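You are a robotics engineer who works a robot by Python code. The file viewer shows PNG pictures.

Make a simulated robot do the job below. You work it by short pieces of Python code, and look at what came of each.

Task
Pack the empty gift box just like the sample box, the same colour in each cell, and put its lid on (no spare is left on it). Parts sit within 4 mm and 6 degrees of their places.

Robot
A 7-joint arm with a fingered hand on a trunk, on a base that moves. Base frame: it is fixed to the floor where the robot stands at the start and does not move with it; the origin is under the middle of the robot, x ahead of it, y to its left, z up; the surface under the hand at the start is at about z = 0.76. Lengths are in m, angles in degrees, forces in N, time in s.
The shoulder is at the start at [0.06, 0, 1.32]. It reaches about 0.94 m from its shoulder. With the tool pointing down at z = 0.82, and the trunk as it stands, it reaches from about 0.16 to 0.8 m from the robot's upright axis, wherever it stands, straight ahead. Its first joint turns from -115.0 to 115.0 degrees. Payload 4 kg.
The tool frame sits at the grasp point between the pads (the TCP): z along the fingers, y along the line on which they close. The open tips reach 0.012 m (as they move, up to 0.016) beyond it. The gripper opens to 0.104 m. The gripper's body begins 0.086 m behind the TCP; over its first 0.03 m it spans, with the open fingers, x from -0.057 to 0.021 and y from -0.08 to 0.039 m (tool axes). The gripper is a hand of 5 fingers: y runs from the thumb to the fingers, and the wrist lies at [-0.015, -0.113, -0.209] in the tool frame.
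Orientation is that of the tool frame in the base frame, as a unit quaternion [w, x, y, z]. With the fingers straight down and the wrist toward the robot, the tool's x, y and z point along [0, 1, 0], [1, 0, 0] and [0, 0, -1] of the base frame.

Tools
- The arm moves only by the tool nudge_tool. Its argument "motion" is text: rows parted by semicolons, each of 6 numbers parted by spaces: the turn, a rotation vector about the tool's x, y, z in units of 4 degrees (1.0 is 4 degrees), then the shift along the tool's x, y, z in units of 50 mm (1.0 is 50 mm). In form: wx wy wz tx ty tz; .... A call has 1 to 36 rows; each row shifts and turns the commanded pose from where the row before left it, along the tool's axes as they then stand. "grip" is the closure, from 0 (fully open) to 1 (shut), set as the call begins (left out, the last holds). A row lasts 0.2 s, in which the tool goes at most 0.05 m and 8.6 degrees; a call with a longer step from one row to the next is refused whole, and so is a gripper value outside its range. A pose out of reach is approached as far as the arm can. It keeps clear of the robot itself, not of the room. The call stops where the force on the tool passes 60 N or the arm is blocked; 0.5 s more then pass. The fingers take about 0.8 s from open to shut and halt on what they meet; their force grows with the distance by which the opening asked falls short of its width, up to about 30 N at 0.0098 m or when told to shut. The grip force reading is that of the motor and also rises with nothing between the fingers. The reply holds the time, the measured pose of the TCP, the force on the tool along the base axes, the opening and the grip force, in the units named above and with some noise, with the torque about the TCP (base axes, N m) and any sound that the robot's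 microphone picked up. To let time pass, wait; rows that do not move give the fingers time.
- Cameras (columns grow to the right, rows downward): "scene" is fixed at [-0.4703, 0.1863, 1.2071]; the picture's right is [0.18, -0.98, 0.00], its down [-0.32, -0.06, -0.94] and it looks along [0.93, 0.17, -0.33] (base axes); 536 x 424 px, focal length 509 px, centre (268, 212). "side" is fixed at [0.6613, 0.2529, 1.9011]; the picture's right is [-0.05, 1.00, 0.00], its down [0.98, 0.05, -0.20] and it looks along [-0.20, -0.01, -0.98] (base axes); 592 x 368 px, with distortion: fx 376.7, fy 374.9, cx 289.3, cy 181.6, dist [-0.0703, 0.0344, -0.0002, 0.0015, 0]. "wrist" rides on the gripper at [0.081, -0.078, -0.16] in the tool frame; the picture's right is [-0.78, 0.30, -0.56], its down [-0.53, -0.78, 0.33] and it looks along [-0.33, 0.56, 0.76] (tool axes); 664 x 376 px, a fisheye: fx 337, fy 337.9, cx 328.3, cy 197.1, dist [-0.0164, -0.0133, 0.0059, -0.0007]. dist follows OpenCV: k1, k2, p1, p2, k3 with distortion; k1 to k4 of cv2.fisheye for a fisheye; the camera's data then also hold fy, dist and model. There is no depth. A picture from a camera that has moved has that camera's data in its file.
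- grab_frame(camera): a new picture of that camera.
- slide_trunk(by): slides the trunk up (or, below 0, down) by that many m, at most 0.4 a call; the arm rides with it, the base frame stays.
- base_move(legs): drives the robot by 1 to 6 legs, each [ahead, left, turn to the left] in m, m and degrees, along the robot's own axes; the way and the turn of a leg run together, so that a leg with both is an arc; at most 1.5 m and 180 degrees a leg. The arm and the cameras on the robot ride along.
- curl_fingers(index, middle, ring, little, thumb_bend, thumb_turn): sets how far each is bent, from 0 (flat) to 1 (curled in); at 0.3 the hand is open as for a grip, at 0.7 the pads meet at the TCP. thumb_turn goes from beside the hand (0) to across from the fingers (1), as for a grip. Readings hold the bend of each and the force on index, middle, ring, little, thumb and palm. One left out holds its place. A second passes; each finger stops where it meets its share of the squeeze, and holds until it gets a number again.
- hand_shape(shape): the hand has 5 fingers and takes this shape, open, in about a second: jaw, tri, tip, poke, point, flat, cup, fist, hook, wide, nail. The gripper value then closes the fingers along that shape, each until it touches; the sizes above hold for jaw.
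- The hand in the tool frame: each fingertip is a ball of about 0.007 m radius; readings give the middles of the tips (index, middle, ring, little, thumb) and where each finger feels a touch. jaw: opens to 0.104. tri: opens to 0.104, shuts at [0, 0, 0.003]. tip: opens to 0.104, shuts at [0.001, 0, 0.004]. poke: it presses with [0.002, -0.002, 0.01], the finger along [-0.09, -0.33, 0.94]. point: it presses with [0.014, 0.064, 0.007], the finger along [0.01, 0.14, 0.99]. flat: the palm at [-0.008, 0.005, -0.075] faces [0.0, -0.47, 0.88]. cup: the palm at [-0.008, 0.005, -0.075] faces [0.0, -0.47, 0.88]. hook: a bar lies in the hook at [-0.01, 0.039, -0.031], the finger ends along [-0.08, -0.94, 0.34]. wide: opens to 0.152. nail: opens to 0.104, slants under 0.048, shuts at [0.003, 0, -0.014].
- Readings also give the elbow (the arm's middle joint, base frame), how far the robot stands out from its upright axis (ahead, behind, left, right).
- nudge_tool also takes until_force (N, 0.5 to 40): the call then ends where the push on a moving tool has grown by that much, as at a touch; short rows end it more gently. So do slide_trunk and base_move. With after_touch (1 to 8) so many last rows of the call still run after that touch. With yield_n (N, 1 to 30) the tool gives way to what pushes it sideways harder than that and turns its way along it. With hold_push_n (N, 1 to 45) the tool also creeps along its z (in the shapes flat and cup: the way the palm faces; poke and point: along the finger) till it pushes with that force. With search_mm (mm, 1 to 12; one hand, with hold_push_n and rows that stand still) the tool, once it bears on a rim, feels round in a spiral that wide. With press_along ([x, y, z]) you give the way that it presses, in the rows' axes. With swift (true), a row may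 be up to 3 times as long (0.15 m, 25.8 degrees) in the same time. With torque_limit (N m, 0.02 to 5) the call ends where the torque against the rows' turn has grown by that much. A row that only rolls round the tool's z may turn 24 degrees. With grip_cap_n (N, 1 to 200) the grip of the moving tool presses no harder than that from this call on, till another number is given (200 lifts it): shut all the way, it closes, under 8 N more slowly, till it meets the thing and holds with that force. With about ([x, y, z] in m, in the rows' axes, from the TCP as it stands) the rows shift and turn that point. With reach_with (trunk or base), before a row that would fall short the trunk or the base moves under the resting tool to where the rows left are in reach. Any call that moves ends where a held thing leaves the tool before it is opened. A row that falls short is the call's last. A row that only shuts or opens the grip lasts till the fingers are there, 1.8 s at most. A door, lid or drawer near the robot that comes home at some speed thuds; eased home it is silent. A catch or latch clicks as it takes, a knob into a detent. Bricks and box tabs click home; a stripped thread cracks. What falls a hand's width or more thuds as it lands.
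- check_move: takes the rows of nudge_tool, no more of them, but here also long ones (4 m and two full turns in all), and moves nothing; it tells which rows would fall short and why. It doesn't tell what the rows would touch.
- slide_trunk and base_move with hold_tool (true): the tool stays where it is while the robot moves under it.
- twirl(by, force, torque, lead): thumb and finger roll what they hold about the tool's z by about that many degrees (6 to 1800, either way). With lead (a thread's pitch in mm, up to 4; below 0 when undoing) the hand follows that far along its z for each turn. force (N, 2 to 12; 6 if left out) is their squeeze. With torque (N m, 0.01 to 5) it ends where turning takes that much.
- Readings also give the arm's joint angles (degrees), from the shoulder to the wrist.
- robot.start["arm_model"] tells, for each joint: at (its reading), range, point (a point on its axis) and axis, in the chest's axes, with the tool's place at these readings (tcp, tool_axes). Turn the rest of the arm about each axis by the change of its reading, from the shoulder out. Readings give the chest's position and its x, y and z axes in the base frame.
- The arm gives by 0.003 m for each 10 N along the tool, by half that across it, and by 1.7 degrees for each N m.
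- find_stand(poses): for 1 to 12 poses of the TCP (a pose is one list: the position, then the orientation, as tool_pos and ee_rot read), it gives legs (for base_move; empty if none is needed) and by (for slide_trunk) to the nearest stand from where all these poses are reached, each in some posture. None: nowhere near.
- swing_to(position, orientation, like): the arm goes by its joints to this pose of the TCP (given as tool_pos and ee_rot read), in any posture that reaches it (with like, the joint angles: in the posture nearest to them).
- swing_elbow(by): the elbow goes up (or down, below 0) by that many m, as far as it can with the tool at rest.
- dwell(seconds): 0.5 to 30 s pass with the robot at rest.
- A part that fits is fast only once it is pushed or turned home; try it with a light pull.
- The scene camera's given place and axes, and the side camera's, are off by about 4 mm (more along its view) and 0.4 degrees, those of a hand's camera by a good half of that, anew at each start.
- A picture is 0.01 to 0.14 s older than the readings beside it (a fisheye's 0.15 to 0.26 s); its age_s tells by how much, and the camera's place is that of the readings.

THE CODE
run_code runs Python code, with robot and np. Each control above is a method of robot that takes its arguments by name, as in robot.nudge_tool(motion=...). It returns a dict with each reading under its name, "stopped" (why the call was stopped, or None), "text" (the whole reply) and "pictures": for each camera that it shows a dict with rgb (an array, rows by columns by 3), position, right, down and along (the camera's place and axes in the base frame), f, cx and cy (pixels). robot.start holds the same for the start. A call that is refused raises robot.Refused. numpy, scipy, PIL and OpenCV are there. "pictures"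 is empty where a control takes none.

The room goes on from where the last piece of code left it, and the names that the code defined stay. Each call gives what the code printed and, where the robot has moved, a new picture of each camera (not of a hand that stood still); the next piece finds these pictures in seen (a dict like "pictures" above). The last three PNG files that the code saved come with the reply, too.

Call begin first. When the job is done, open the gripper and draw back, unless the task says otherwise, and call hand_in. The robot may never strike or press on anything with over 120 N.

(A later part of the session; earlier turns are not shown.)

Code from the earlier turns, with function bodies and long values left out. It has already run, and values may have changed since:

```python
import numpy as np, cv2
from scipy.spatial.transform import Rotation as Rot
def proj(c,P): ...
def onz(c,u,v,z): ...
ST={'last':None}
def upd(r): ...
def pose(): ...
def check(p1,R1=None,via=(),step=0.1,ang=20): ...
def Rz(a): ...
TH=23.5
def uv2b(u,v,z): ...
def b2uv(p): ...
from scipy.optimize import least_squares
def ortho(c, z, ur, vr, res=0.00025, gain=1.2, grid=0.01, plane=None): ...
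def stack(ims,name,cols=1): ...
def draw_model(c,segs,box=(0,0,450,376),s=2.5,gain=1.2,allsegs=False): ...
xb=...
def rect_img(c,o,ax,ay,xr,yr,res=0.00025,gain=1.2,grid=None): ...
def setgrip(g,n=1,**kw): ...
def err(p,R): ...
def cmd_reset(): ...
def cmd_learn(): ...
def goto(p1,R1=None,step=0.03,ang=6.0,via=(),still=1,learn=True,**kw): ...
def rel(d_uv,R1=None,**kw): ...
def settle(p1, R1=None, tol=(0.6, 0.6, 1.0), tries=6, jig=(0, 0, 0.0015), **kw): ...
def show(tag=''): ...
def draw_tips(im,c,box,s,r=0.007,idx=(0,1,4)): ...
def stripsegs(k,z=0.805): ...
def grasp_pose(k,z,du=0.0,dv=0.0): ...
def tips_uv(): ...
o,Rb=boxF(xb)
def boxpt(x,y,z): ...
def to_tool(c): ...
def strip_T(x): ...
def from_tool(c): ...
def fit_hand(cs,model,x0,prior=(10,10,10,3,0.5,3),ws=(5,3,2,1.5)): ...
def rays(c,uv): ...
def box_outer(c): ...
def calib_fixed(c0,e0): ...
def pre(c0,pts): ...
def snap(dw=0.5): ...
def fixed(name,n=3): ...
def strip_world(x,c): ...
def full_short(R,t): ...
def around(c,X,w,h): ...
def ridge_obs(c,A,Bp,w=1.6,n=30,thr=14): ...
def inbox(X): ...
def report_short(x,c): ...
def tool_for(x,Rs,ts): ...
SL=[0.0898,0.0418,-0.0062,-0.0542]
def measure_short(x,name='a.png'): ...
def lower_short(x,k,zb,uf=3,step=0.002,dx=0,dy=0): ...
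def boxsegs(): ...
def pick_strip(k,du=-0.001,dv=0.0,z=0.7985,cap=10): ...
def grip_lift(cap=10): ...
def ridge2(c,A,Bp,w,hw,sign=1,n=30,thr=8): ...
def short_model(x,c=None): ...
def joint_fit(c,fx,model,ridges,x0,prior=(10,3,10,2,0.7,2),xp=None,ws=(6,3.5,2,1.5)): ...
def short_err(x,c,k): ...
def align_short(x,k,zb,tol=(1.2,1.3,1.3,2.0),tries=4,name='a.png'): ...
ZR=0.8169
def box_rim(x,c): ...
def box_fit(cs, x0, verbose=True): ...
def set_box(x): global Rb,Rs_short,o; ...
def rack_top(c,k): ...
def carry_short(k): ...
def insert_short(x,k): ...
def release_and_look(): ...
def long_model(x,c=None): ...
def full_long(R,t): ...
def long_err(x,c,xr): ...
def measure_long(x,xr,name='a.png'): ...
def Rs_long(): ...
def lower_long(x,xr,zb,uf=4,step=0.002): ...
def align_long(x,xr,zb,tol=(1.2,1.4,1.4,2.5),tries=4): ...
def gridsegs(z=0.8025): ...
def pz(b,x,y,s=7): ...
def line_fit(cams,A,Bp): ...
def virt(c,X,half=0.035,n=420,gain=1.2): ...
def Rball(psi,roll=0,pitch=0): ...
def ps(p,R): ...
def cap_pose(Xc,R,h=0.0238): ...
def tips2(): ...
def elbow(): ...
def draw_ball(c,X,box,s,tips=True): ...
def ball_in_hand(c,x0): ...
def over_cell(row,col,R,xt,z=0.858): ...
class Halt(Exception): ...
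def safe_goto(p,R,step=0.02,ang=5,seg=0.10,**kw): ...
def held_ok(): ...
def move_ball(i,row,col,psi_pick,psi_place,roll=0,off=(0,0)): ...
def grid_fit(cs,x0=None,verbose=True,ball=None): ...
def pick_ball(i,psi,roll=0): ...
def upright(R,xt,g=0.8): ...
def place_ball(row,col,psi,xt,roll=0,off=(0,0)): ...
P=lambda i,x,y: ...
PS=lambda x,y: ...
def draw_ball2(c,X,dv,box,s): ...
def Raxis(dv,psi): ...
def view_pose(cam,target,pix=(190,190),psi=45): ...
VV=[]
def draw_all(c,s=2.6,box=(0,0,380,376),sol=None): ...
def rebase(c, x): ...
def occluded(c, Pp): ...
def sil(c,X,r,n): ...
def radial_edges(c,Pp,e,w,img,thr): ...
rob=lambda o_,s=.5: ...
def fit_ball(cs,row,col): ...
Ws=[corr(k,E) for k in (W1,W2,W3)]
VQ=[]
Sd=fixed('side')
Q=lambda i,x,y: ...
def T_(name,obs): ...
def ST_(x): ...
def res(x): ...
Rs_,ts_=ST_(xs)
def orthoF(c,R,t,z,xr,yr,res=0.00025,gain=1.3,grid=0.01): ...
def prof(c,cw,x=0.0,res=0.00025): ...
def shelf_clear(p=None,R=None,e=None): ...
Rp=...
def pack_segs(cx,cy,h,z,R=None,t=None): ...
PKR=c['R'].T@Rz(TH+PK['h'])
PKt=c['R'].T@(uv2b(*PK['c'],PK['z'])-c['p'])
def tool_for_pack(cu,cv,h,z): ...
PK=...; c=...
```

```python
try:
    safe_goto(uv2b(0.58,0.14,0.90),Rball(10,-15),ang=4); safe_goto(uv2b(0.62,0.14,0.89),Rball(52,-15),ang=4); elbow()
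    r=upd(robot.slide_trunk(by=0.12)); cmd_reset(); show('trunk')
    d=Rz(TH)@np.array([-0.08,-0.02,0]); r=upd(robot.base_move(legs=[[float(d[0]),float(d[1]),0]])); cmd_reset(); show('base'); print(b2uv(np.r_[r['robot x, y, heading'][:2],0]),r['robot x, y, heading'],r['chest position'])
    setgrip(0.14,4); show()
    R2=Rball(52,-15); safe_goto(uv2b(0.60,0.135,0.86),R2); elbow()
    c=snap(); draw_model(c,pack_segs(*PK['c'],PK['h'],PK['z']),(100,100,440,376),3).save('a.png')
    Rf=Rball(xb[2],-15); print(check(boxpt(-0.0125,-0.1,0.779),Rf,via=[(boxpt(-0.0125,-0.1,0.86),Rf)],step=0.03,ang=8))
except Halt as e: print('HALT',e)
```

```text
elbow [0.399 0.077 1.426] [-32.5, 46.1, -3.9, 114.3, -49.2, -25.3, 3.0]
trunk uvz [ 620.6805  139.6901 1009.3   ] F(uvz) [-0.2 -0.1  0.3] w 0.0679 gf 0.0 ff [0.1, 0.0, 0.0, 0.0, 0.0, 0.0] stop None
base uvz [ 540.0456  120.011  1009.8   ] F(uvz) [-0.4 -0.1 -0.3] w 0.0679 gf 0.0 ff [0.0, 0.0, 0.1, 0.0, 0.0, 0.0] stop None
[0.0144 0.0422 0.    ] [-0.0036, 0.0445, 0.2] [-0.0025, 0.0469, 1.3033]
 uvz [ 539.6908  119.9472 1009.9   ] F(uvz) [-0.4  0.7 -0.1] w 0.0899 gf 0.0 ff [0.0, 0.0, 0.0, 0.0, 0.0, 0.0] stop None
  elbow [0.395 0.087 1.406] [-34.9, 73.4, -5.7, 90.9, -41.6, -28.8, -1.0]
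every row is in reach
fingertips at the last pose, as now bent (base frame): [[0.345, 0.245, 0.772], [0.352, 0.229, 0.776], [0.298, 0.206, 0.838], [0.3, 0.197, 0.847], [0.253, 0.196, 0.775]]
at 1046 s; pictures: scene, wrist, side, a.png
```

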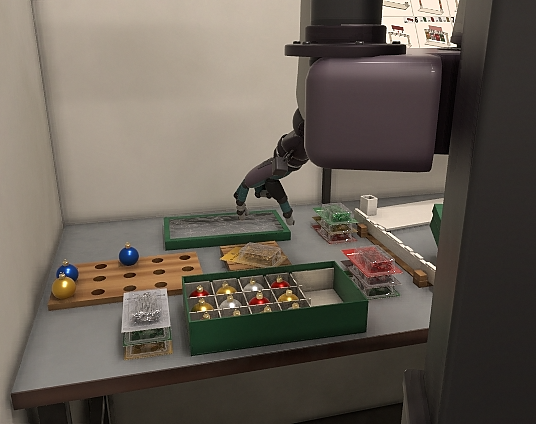

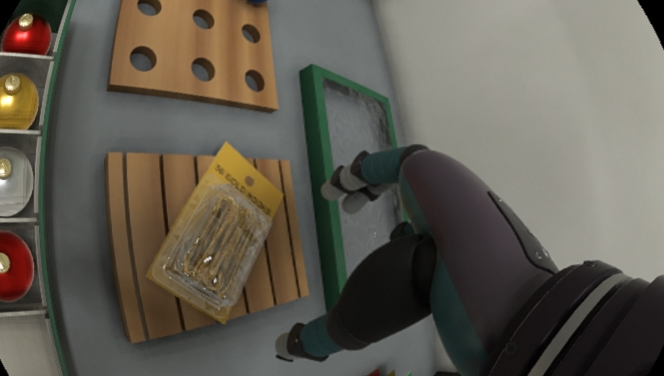

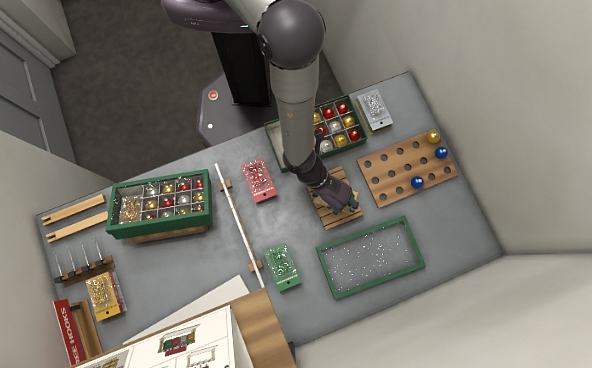

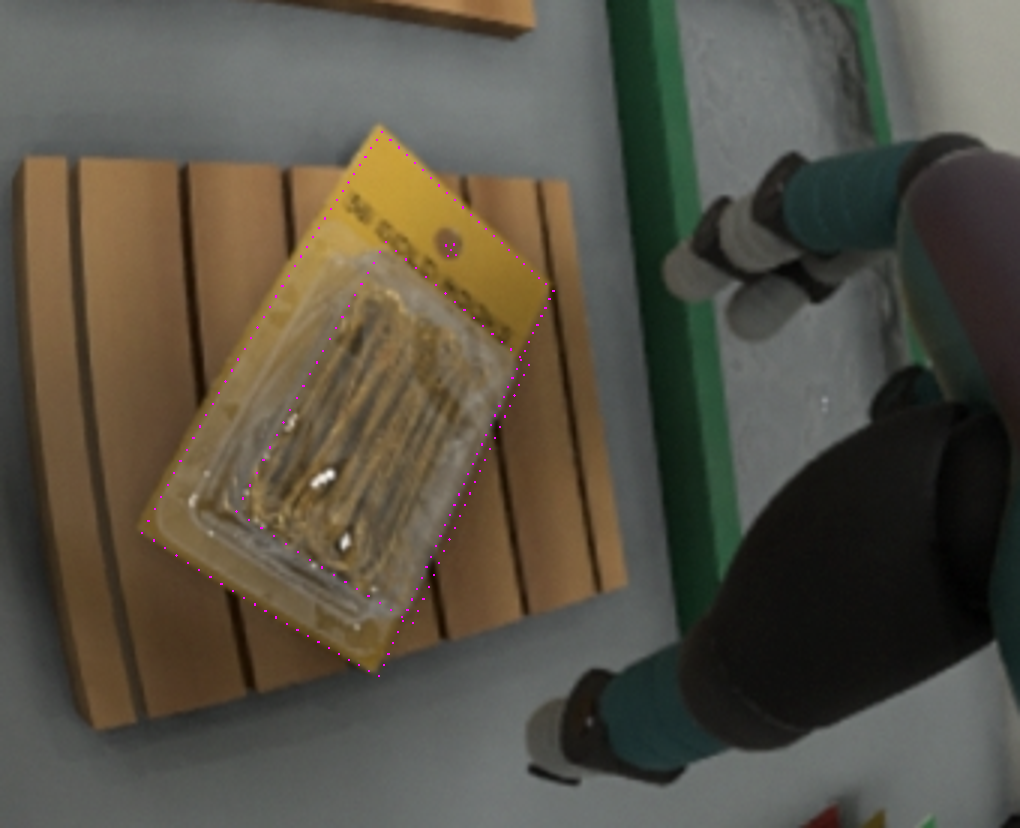

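```python
def pack_from_corners(c,pix,z):
    M=np.array([[.061,.035],[.061,-.035],[-.061,.035],[-.061,-.035]])[:len(pix)]; Pq=np.array([b2uv(onz(c,*q,z))[:2] for q in pix])
    s=least_squares(lambda x:(M@Rz(x[2])[:2,:2].T+x[:2]-Pq).ravel()*1000,[*PK['c'],PK['h']],x_scale=[.001,.001,.1]); print(s.x,s.fun.round(1)); return s.x
x=pack_from_corners(c,[(100+a/3-.5,100+b/3-.5) for a,b in [(379,123),(553,285),(136,528),(376,673)]],0.7775)
PK=dict(c=x[:2],h=x[2],z=0.7775)
try:
    R2=Rball(PK['h'],-15); Xg=uv2b(*PK['c'],PK['z'])+Rz(TH+PK['h'])@np.array([-0.0122,0.0025,0.0163])
    safe_goto(Xg+[0,0,0.03],R2,step=0.01)
    r=goto(Xg,R2,step=0.003,until_force=2.5,still=2); show('down')
    if pose()[0][2]>Xg[2]+0.0025: raise Halt('high')
    setgrip(1.0,6,grip_cap_n=9); show('grip'); print(ST['last']['fingertips'],ST['last']['bend'])
    c=snap(); draw_model(c,pack_segs(*PK['c'],PK['h'],PK['z']),(160,100,440,376),3.5).save('a.png')
except Halt as e: print('HALT',e)
```

```text
[ 0.5847  0.1655 52.0706] [ 0.1 -0.5 -0.5  0.   0.4  0.2  0.   0.3]
down uvz [573.7549 157.9131 794.1   ] F(uvz) [0.1 0.1 0.1] w 0.0899 gf 0.1 ff [0.0, 0.0, 0.1, 0.0, 0.0, 0.0] stop None
grip uvz [573.5715 157.9928 794.1   ] F(uvz) [1.4 0.9 1.2] w 0.0682 gf 8.7 ff [5.5, 4.3, 0.0, 0.1, 8.5, 0.0] stop None
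    touch: [[0.0102, 0.0359, 0.0057], [-0.0089, 0.0341, 0.0039], -, -, [-0.0004, -0.0404, 0.0025]]
[[0.0088, 0.0379, 0.0039], [-0.0089, 0.0387, 0.0038], [-0.0236, -0.0064, -0.0634], [-0.0363, -0.0085, -0.0679], [0.0, -0.0452, 0.0034]] [0.45, 0.45, 1.0, 1.0, 0.42, 0.99]
at 1053 s; pictures: scene, wrist, side, a.png
```

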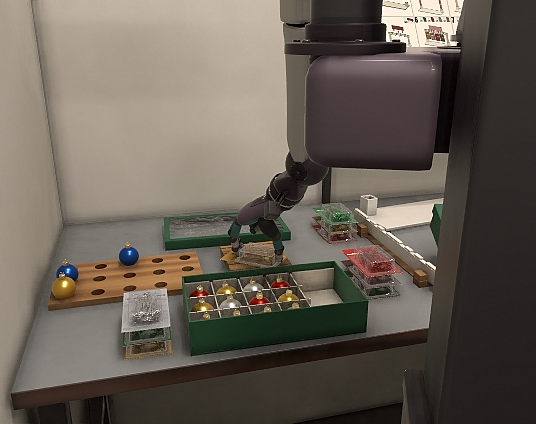

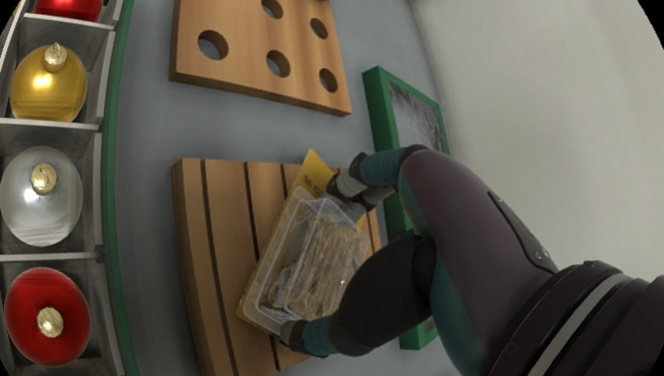

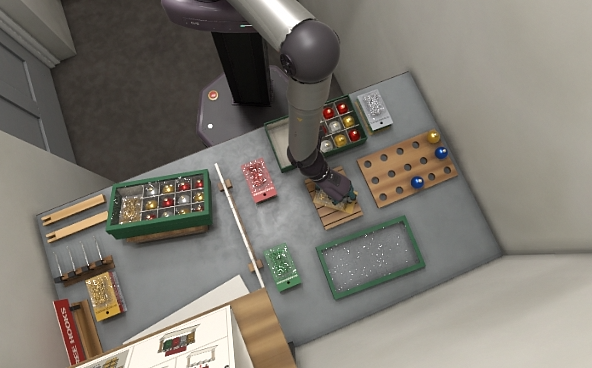

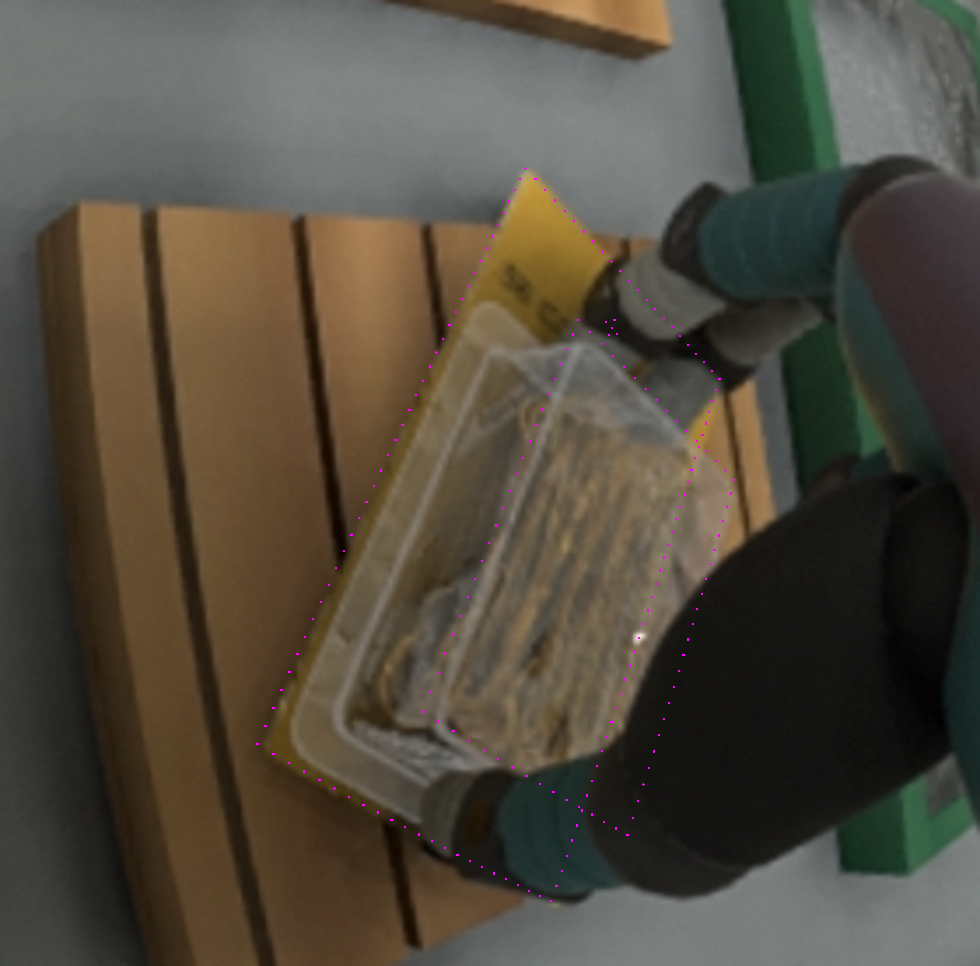

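```python
PKR=c['R'].T@Rz(TH+PK['h']); PKt=c['R'].T@(uv2b(*PK['c'],PK['z'])-c['p']); PKR0,PKt0=PKR.copy(),PKt.copy()
def tool_in_bay(x,y,z,dyaw=0):
    R=Rb@Rz(dyaw)@PKR.T; return boxpt(x,y,z)-R@PKt,R
try:
    r=rel([0,0,0.02],step=0.004,until_force=4); show('lift')
    if r['stopped']: raise Halt('stop')
    rel([-0.02,-0.01,0.055],step=0.01)
    p,R=tool_in_bay(0.001,-0.1,0.85); safe_goto(p,R,step=0.012,ang=3); elbow(); show()
    c=snap(); Cn=fixed('scene'); Sn=fixed('side')
    grid_fit([c]); box_fit([c],xb); box_fit([Cn,Sn],xb); print(xb[:3])
    sg=pack_segs(0,0,0,0,c['R']@PKR,c['p']+c['R']@PKt)
    stack([draw_model(c,sg+gridsegs(),(100,100,440,376),3),draw_model(Cn,sg+gridsegs(),(250,200,410,330),6.3)],'a.png',2)
except Halt as e: print('HALT',e)
```

```text
lift uvz [575.0108 157.0398 813.4   ] F(uvz) [-0.4  0.8 -0.2] w 0.0686 gf 8.8 ff [4.9, 4.2, 0.0, 0.0, 8.8, 0.1] stop None
    touch: [[0.0089, 0.035, 0.0057], [-0.0084, 0.0337, 0.003], -, -, [0.0004, -0.0401, 0.0029]]
  elbow [0.416 0.034 1.366] [-26.2, 80.1, 19.9, 127.0, 32.4, -72.2, -28.6]
 uvz [363.2815  85.6452 867.4   ] F(uvz) [-0.3  0.1 -0.4] w 0.0708 gf 8.8 ff [4.8, 4.1, 0.0, 0.0, 8.8, 0.0] stop None
    touch: [[0.0087, 0.0346, 0.004], [-0.009, 0.0354, 0.0035], -, -, [0.0004, -0.0388, 0.0029]]
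  grid u 376.0 v 180.6 yaw -0.15 [53, 57, 54, 46, 59, 58] rms 0.18
  box u 376.4 v 180.6 yaw -0.13 [14, 5, 8] rms 0.39
  box u 375.5 v 180.7 yaw 0.47 [16, 16, 9, 19] rms 0.34
[ 0.375   0.1803 -0.2125]
at 1063 s; pictures: scene, wrist, side
```

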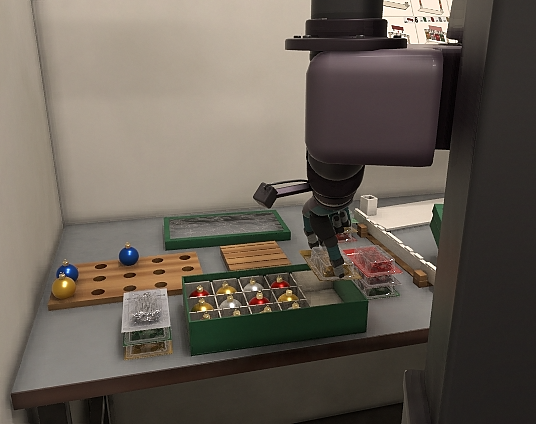

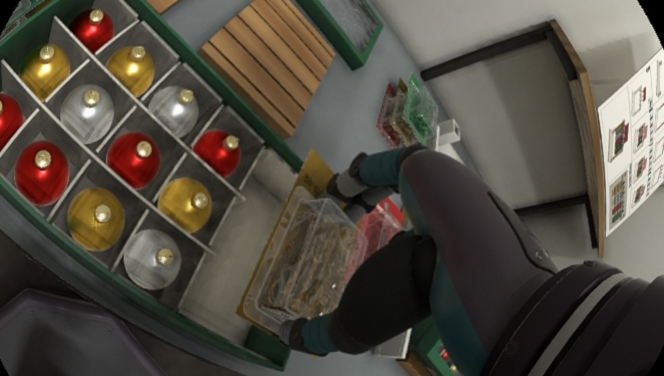

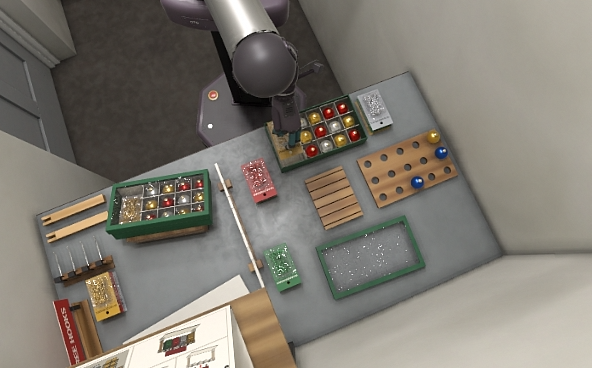

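```python
set_box(0.3*xb[:3]+0.7*grid_fit([c]))
p,R=tool_in_bay(0.001,-0.1,0.824); e=settle(p,R,step=0.006); print(e); show()
c=snap(); Cn=fixed('scene'); set_box(0.5*xb[:3]+0.5*grid_fit([c]))
def bay_segs():
    F=boxpt; s=[(F(-.074,-.137,ZR),F(.074,-.137,ZR),True),(F(-.074,-.137,ZR),F(-.074,0,ZR),True),(F(.074,-.137,ZR),F(.074,0,ZR),True),(F(-.07,SL[-1],.8022),F(.07,SL[-1],.8022),True)]
    for k in (1,-1): s+=[(F(k*.024,-.0627,.8022),F(k*.024,-.02,.8022),True),(F(k*.024,-.0627,.8022),F(k*.024,-.0627,.7627),True)]
    return s
print(SL)
sg=pack_segs(0,0,0,0,c['R']@PKR,c['p']+c['R']@PKt)
stack([draw_model(c,sg+bay_segs(),(160,100,440,376),3.5,1.5),draw_model(Cn,sg+bay_segs(),(270,220,390,338),8.1)],'a.png',2)
```

```text
grid u 376.0 v 180.6 yaw -0.15 [53, 57, 54, 46, 59, 58] rms 0.18
[-0.5451  0.3006 -0.1556]
 uvz [363.3652  84.0822 840.4   ] F(uvz) [-0.4  0.2  0.9] w 0.0694 gf 9.1 ff [4.2, 4.5, 0.0, 0.0, 8.6, 0.0] stop None
    touch: [[0.0087, 0.0345, 0.004], [-0.009, 0.0342, 0.0041], -, -, [-0.0001, -0.0391, 0.0025]]
  grid u 375.9 v 180.5 yaw -0.16 [50, 57, 53, 38, 59, 55] rms 0.18
[0.0898, 0.0418, -0.0062, -0.0542]
at 1066 s; pictures: scene, wrist, side, a.png
```

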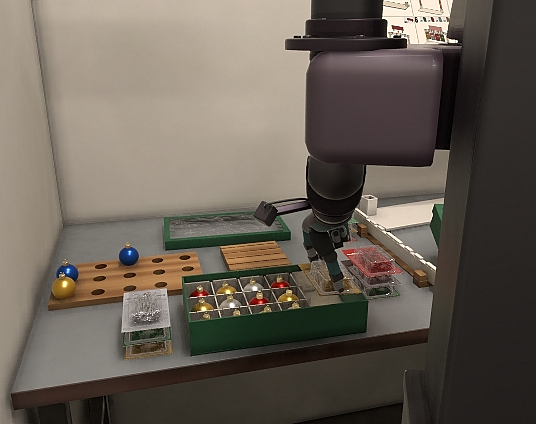

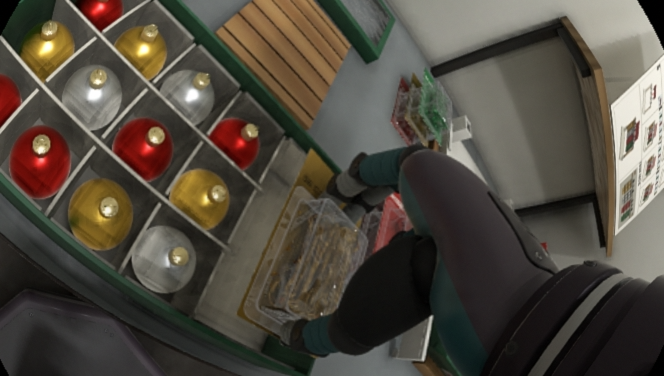

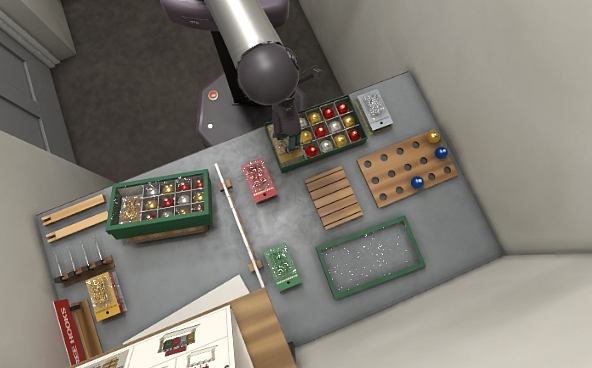

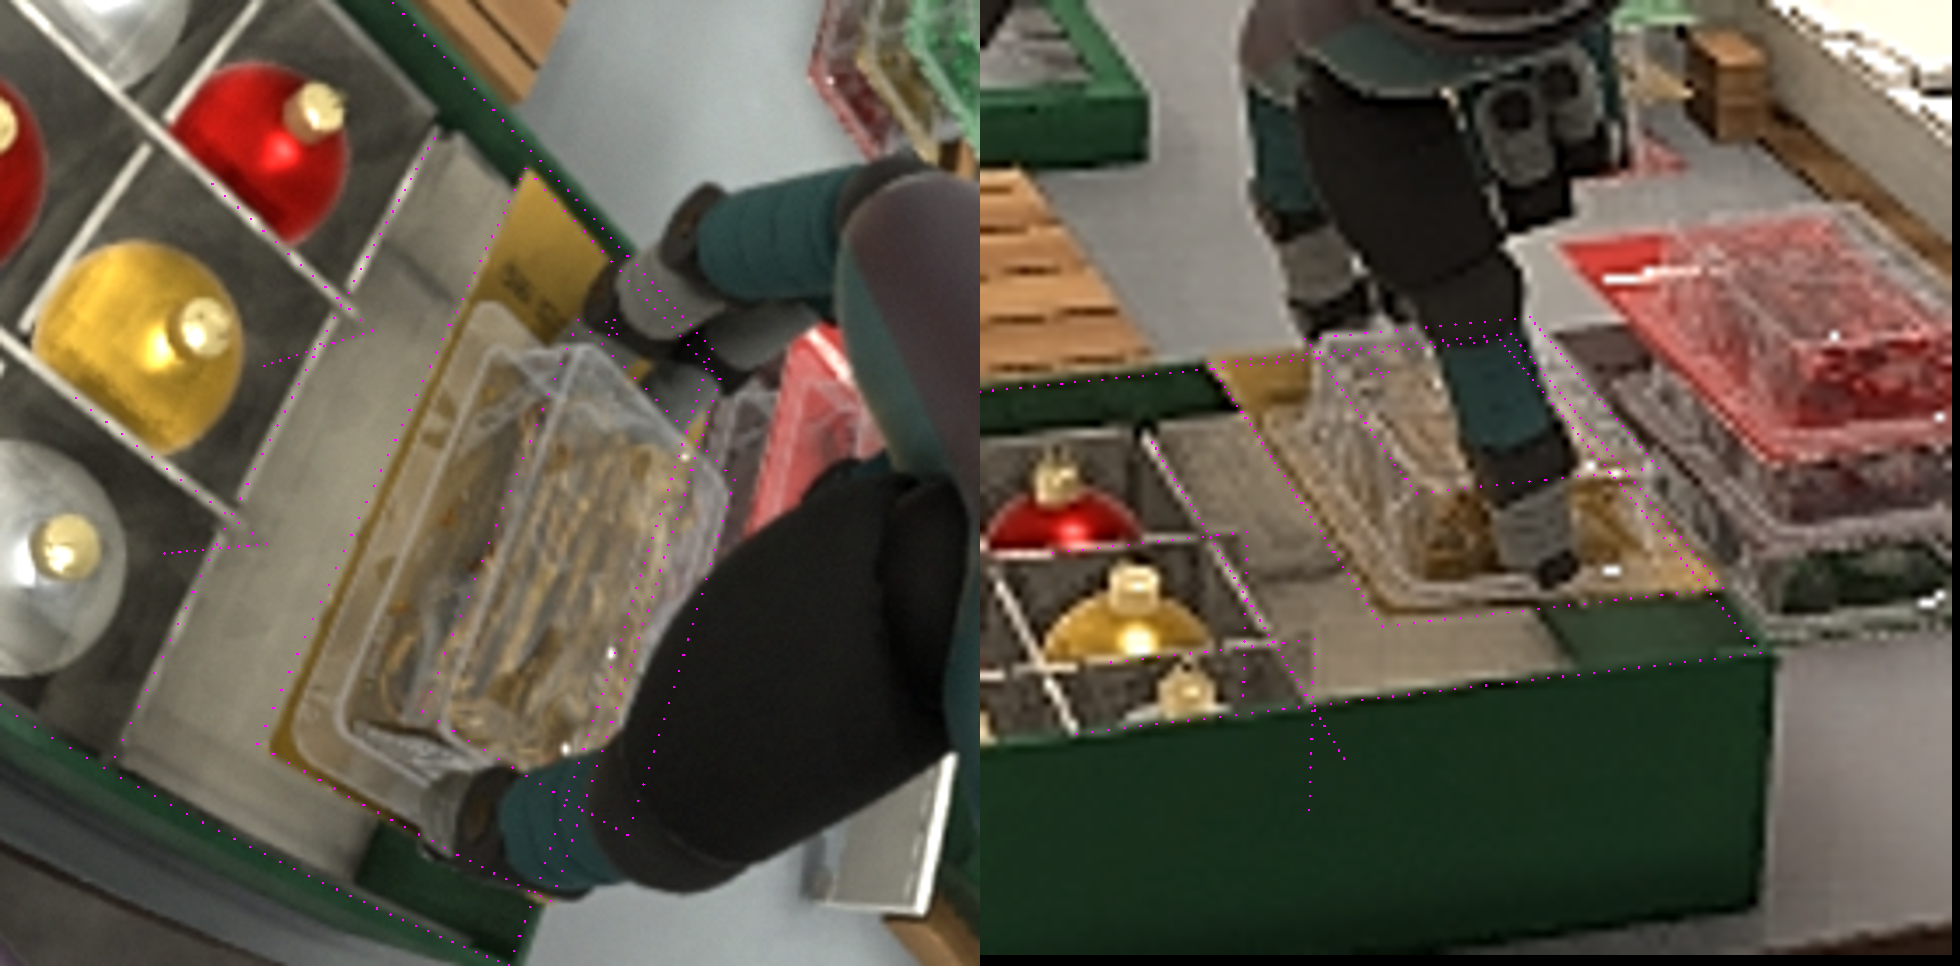

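```python
M3=np.array([[.061,.035,0],[-.061,.035,0],[-.061,-.035,0]])
ow=np.array([(529,168),(270,750),(548,903)])/3.5+[160,100]-.5; osn=np.array([(227,355),(400,612),(742,588)])/8.1+[270,220]-.5
def res(x):
    R=PKR0@Rot.from_rotvec(np.radians(x[:3])).as_matrix(); t=PKt0+PKR0@x[3:]/1000; Pw=(M3@R.T+t)@c['R'].T+c['p']
    return np.r_[(proj(c,Pw)-ow).ravel(),(proj(Cn,Pw)-osn).ravel()*0.7,x/[1.5,1.5,2,2,2,1]]
s=least_squares(res,np.zeros(6)); x=s.x; print(x.round(2),s.fun.round(1))
PKR=PKR0@Rot.from_rotvec(np.radians(x[:3])).as_matrix(); PKt=PKt0+PKR0@x[3:]/1000
p,R=tool_in_bay(0.001,-0.099,0.824); e=settle(p,R,step=0.004); print(e)
p,R=tool_in_bay(0.001,-0.099,0.790); r=goto(p,R,step=0.0015,until_force=2.2,still=2); show()
c=snap(); Cn=fixed('scene'); grid_fit([c])
sg=pack_segs(0,0,0,0,c['R']@PKR,c['p']+c['R']@PKt); print(inbox(c['p']+c['R']@PKt))
stack([draw_model(c,sg+bay_segs(),(160,100,440,376),3.5,1.5),draw_model(Cn,sg+bay_segs(),(270,220,390,338),8.1)],'a.png',2)
```

```text
[ 2.35  0.53  0.2  -0.24 -0.28  0.32] [ 0.1  0.1 -0.7 -0.2  0.7 -0.2  0.3  0.4  0.5  0.4  0.2  0.2  1.6  0.4  0.1 -0.1 -0.1  0.3]
[0.1223 0.3376 0.6359]
 uvz [363.8277  84.6444 806.5   ] F(uvz) [ 0.1  0.3 -0.8] w 0.0711 gf 9.0 ff [4.5, 4.6, 0.0, 0.0, 9.2, 0.0] stop None
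    touch: [[0.0085, 0.0355, 0.004], [-0.0088, 0.0353, 0.0041], -, -, [-0.0007, -0.0387, 0.0023]]
  grid u 375.7 v 179.8 yaw -0.16 [23, 57, 52, 53, 45, 52] rms 0.21
[ 0.0008 -0.0998  0.7904]
at 1076 s; pictures: scene, wrist, side, a.png
```

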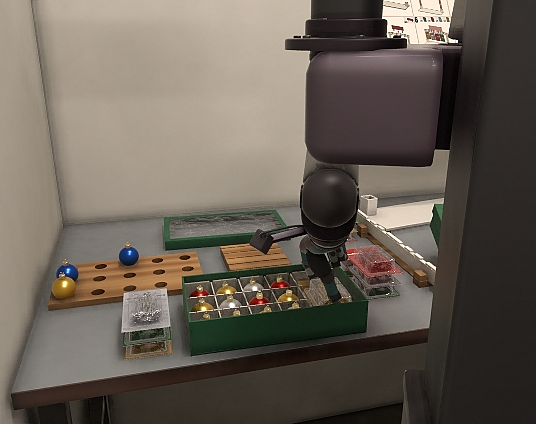

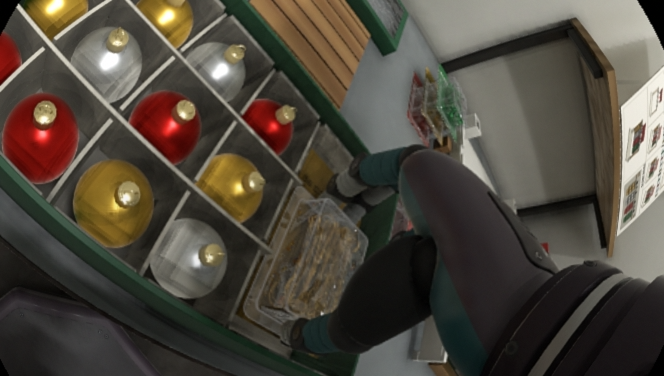

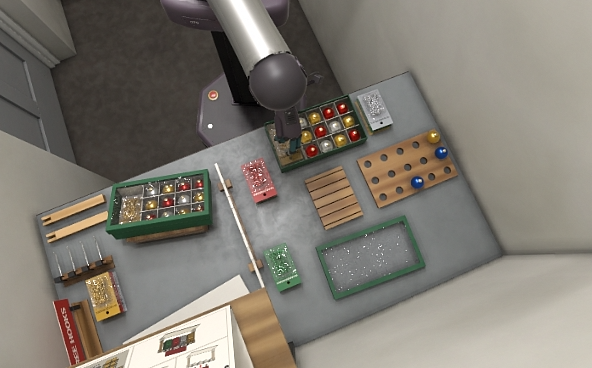

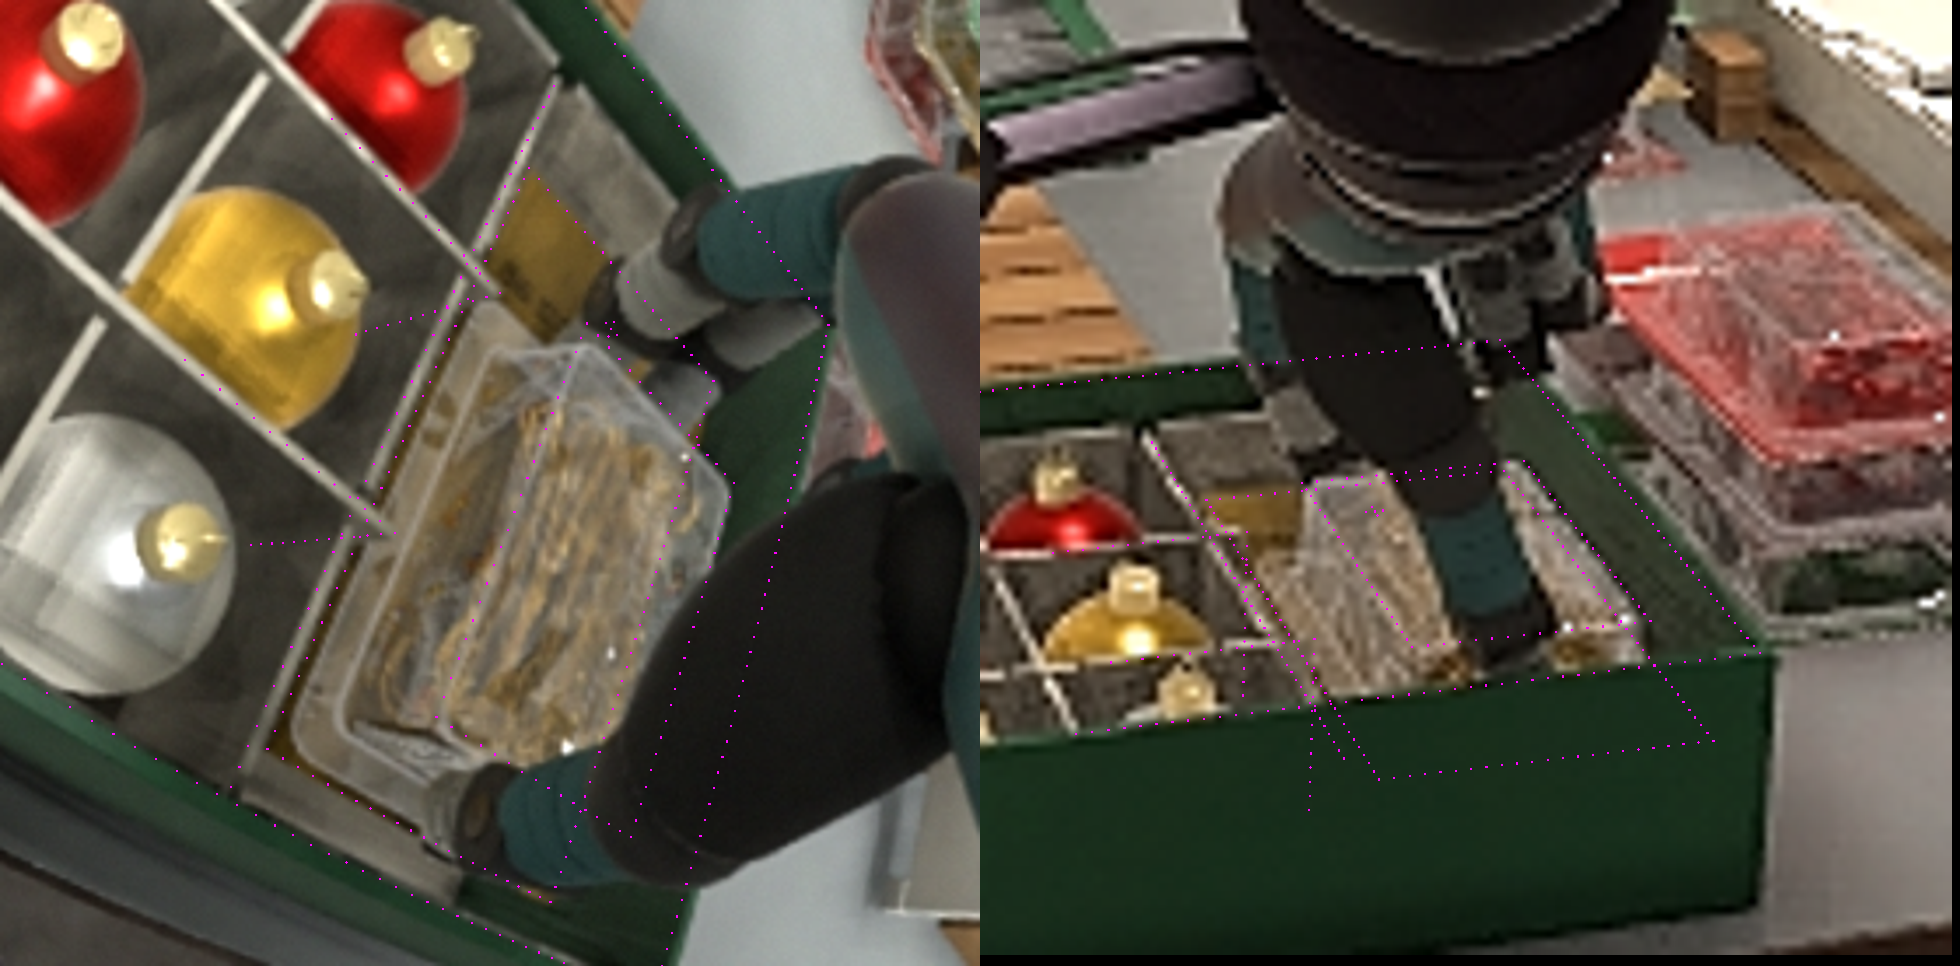

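```python
p,R=tool_in_bay(0.0007,-0.099,0.768); r=goto(p,R,step=0.0015,until_force=2.2,still=2); show()
if not r['stopped']:
    p,R=tool_in_bay(0.0005,-0.0992,0.7615); r=goto(p,R,step=0.0008,until_force=2.2,still=2); show('down')
c=snap(); Cn=fixed('scene'); grid_fit([c])
sg=pack_segs(0,0,0,0,c['R']@PKR,c['p']+c['R']@PKt); print(inbox(c['p']+c['R']@PKt)); print(ST['last']['bend'])
stack([draw_model(c,sg+bay_segs(),(160,100,440,376),3.5,1.5),draw_model(Cn,sg+bay_segs(),(270,220,390,338),8.1)],'a.png',2)
```

```text
uvz [364.8764  84.2975 783.8   ] F(uvz) [ 0.6 -0.3 -0.3] w 0.07 gf 8.4 ff [4.6, 4.8, 0.0, 0.0, 9.4, 0.0] stop None
    touch: [[0.0087, 0.0339, 0.0039], [-0.0081, 0.034, 0.0039], -, -, [0.0001, -0.0406, 0.0031]]
down uvz [364.2863  84.4451 779.4   ] F(uvz) [0.4 0.4 1.6] w 0.07 gf 9.0 ff [5.3, 4.7, 0.0, 0.0, 9.2, 0.1] stop None
    touch: [[0.0093, 0.0355, 0.0055], [-0.0091, 0.0338, 0.0045], -, -, [-0.0005, -0.0397, 0.0029]]
  grid u 375.8 v 180.3 yaw -0.12 [48, 52, 24, 36, 43] rms 0.24
[ 0.0005 -0.1     0.7625]
[0.45, 0.45, 1.0, 1.0, 0.42, 0.99]
at 1083 s; pictures: scene, wrist, side, a.png
```

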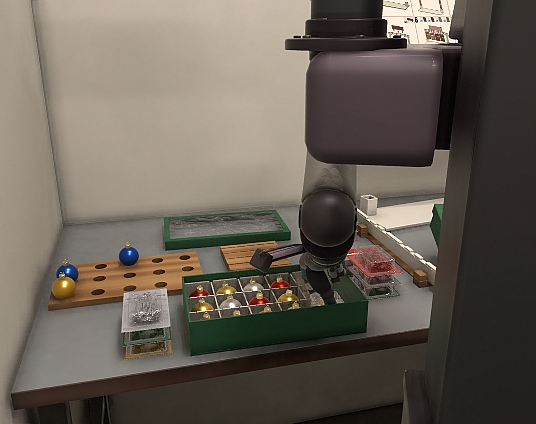

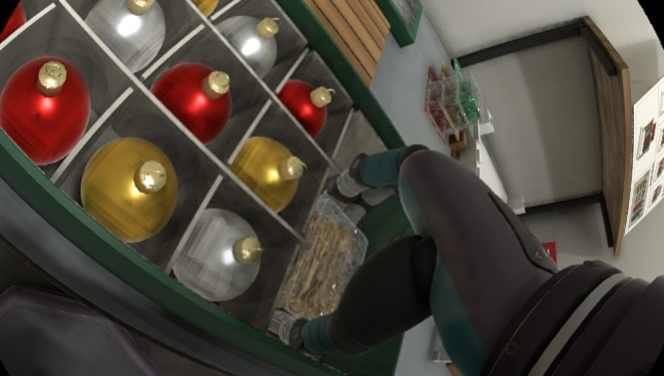

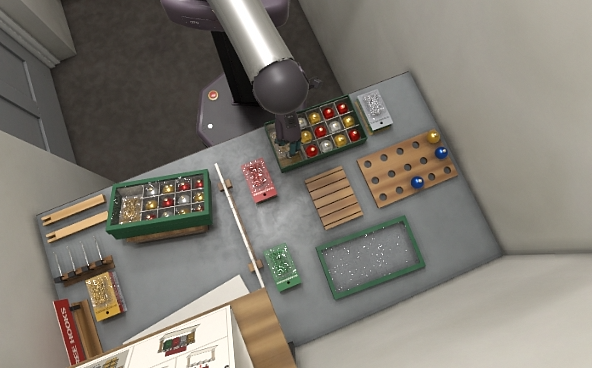

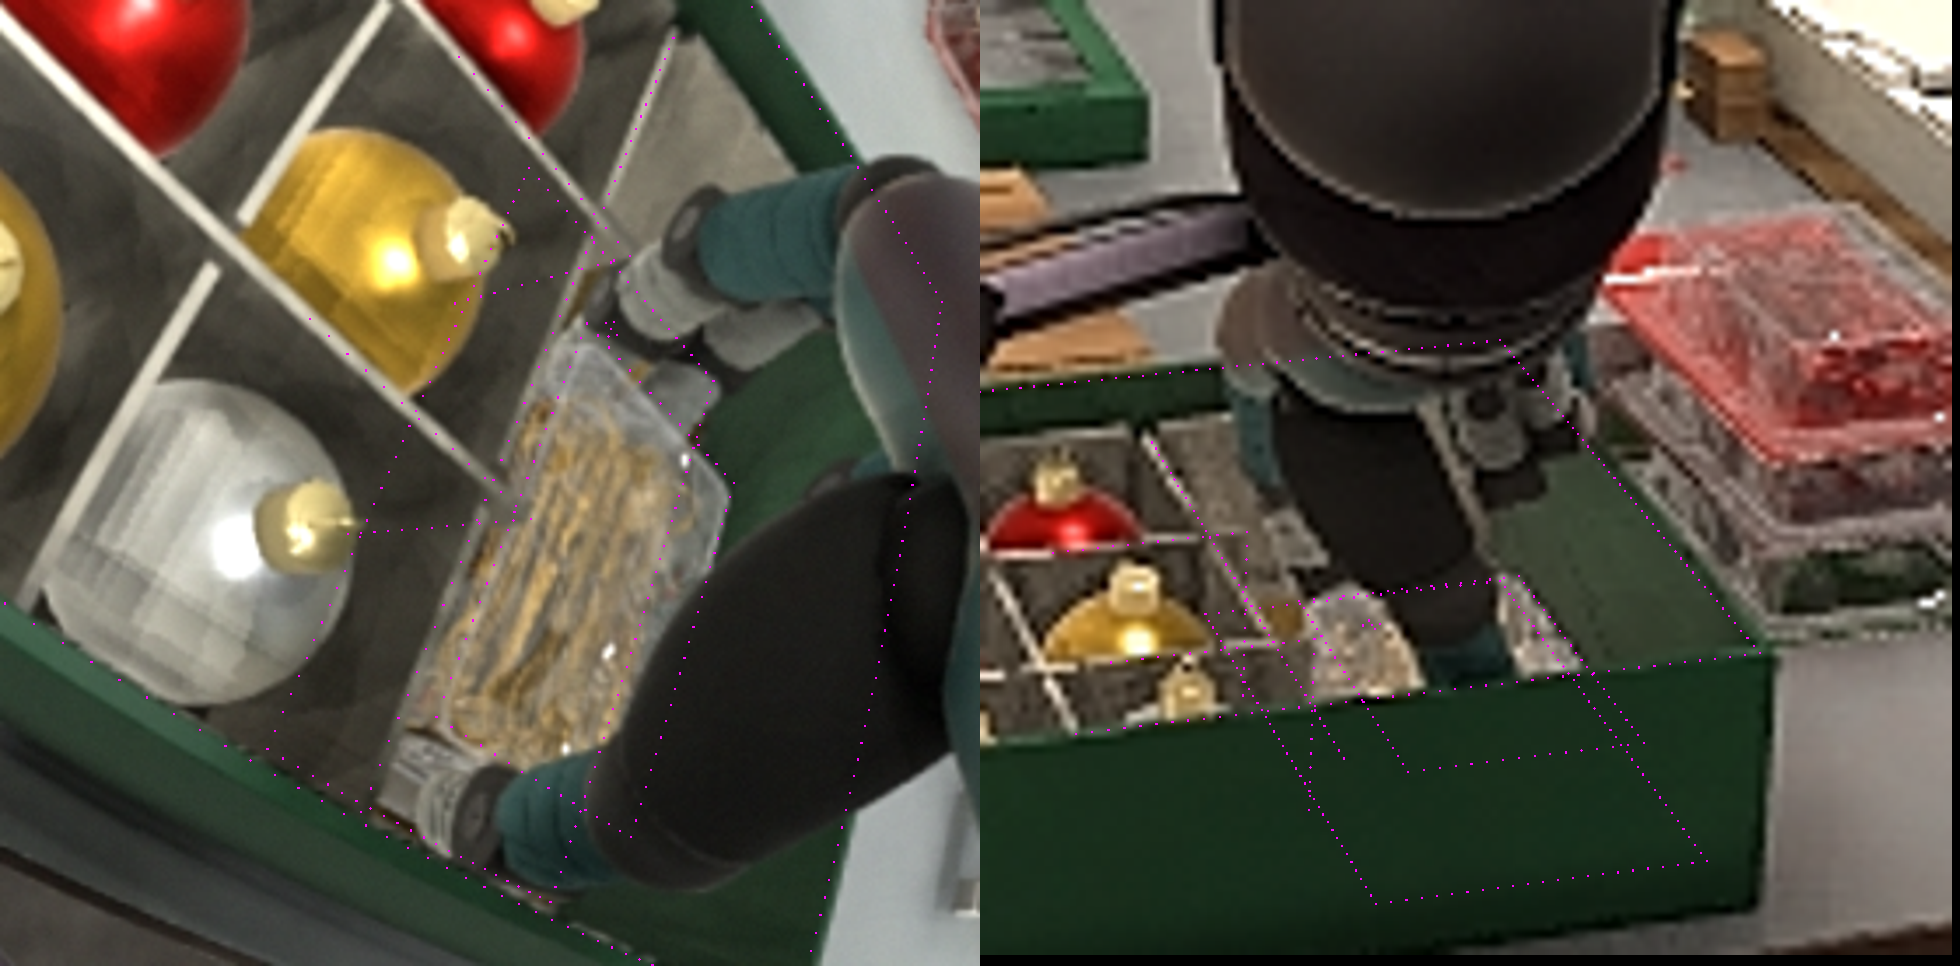

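```python
r=upd(robot.curl_fingers(index=0.395,middle=0.395,thumb_bend=0.395)); show('release'); print(r['fingertips'],r['bend'])
r=upd(robot.dwell(seconds=0.5)); show(); print(r['fingertips'],r['bend'])
```

```text
release uvz [364.2065  84.2616 779.1   ] F(uvz) [-0.1  0.4 -0.1] w 0.081 gf 0.0 ff [0.0, 0.0, 0.0, 0.0, 0.1, 0.0] stop None
[[0.0076, 0.0479, 0.0048], [-0.0112, 0.0471, 0.0033], [-0.0254, -0.0051, -0.0661], [-0.0373, -0.0065, -0.0698], [-0.0019, -0.0477, 0.0035]] [0.39, 0.39, 1.0, 1.0, 0.39, 0.99]
 uvz [364.2065  84.2616 779.1   ] F(uvz) [ 0.6 -0.1  0.5] w 0.0809 gf 0.0 ff [0.1, 0.0, 0.0, 0.1, 0.1, 0.1] stop None
[[0.0062, 0.0474, 0.0037], [-0.0112, 0.0471, 0.0033], [-0.0254, -0.0051, -0.0661], [-0.0373, -0.0065, -0.0698], [-0.0019, -0.0477, 0.0035]] [0.39, 0.39, 1.0, 1.0, 0.39, 0.99]
at 1085 s; pictures: scene, wrist, side
```

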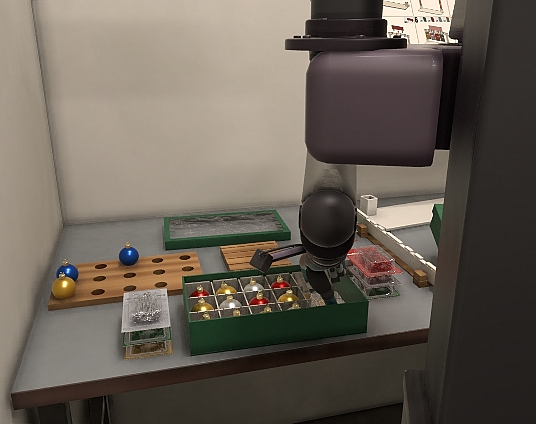

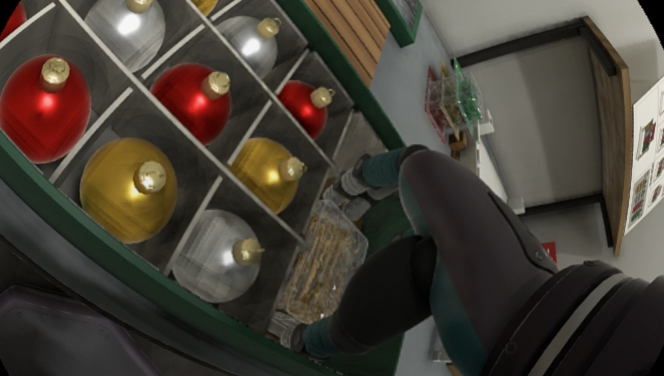

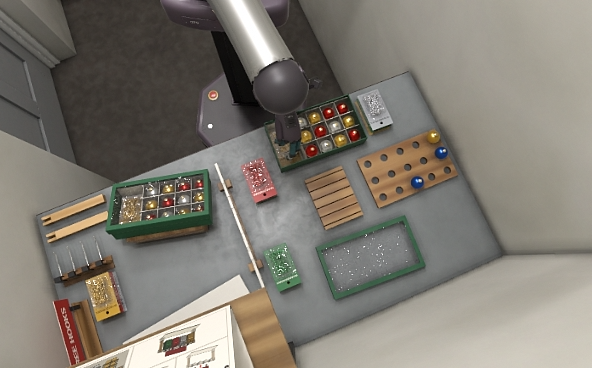

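```python
try:
    r=rel([0.0,0,0.025],step=0.002,until_force=2.5); show()
    if r['stopped']: raise Halt('touch')
    r=rel([0.002,0,0.03],step=0.004,until_force=3); show()
    if r['stopped']: raise Halt('touch')
    rel([0,0,0.04],step=0.012)
    VK=[]
    for cu,cv,cz,psi in [(0.36,0.08,1.05,45),(0.34,0.11,1.05,20)]:
        p,R=view_pose(uv2b(cu,cv,cz),boxpt(0,-0.08,0.77),psi=psi); print(b2uv(p).round(3))
        assert p[2]>0.858
        safe_goto(p,R,ang=4); VK.append(snap())
    VKr=[rebase(k,grid_fit([k])) for k in VK]
    stack([orthoF(k,Rb,o*[1,1,0],0.7637,(-0.1,0.1),(-0.16,-0.03)) for k in VKr]+[orthoF(Ws[2],Rs_,ts_,0.001,(-0.1,0.1),(-0.16,-0.03))],'a.png',3)
except Halt as e: print('HALT',e)
```

```text
uvz [362.795   83.0216 802.3   ] F(uvz) [ 0.6  0.1 -0.5] w 0.0809 gf 0.0 ff [0.0, 0.0, 0.1, 0.1, 0.1, 0.0] stop None
 uvz [364.4976  84.6803 831.3   ] F(uvz) [-0.5 -0.7  0.7] w 0.0809 gf 0.1 ff [0.1, 0.0, 0.1, 0.0, 0.0, 0.1] stop None
STOPPED: stopped in row 4: the arm was blocked (arm near the robot's body); the commanded pose is now the measured one
[0.435 0.036 0.87 ]
[0.395 0.024 0.878]
  grid u 374.5 v 180.4 yaw -0.36 [56, 57, 57, 43, 45] rms 0.27
  grid u 375.2 v 180.6 yaw -0.41 [37, 56, 57, 56, 47, 58] rms 0.15
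at 1098 s; pictures: scene, wrist, side, a.png
```

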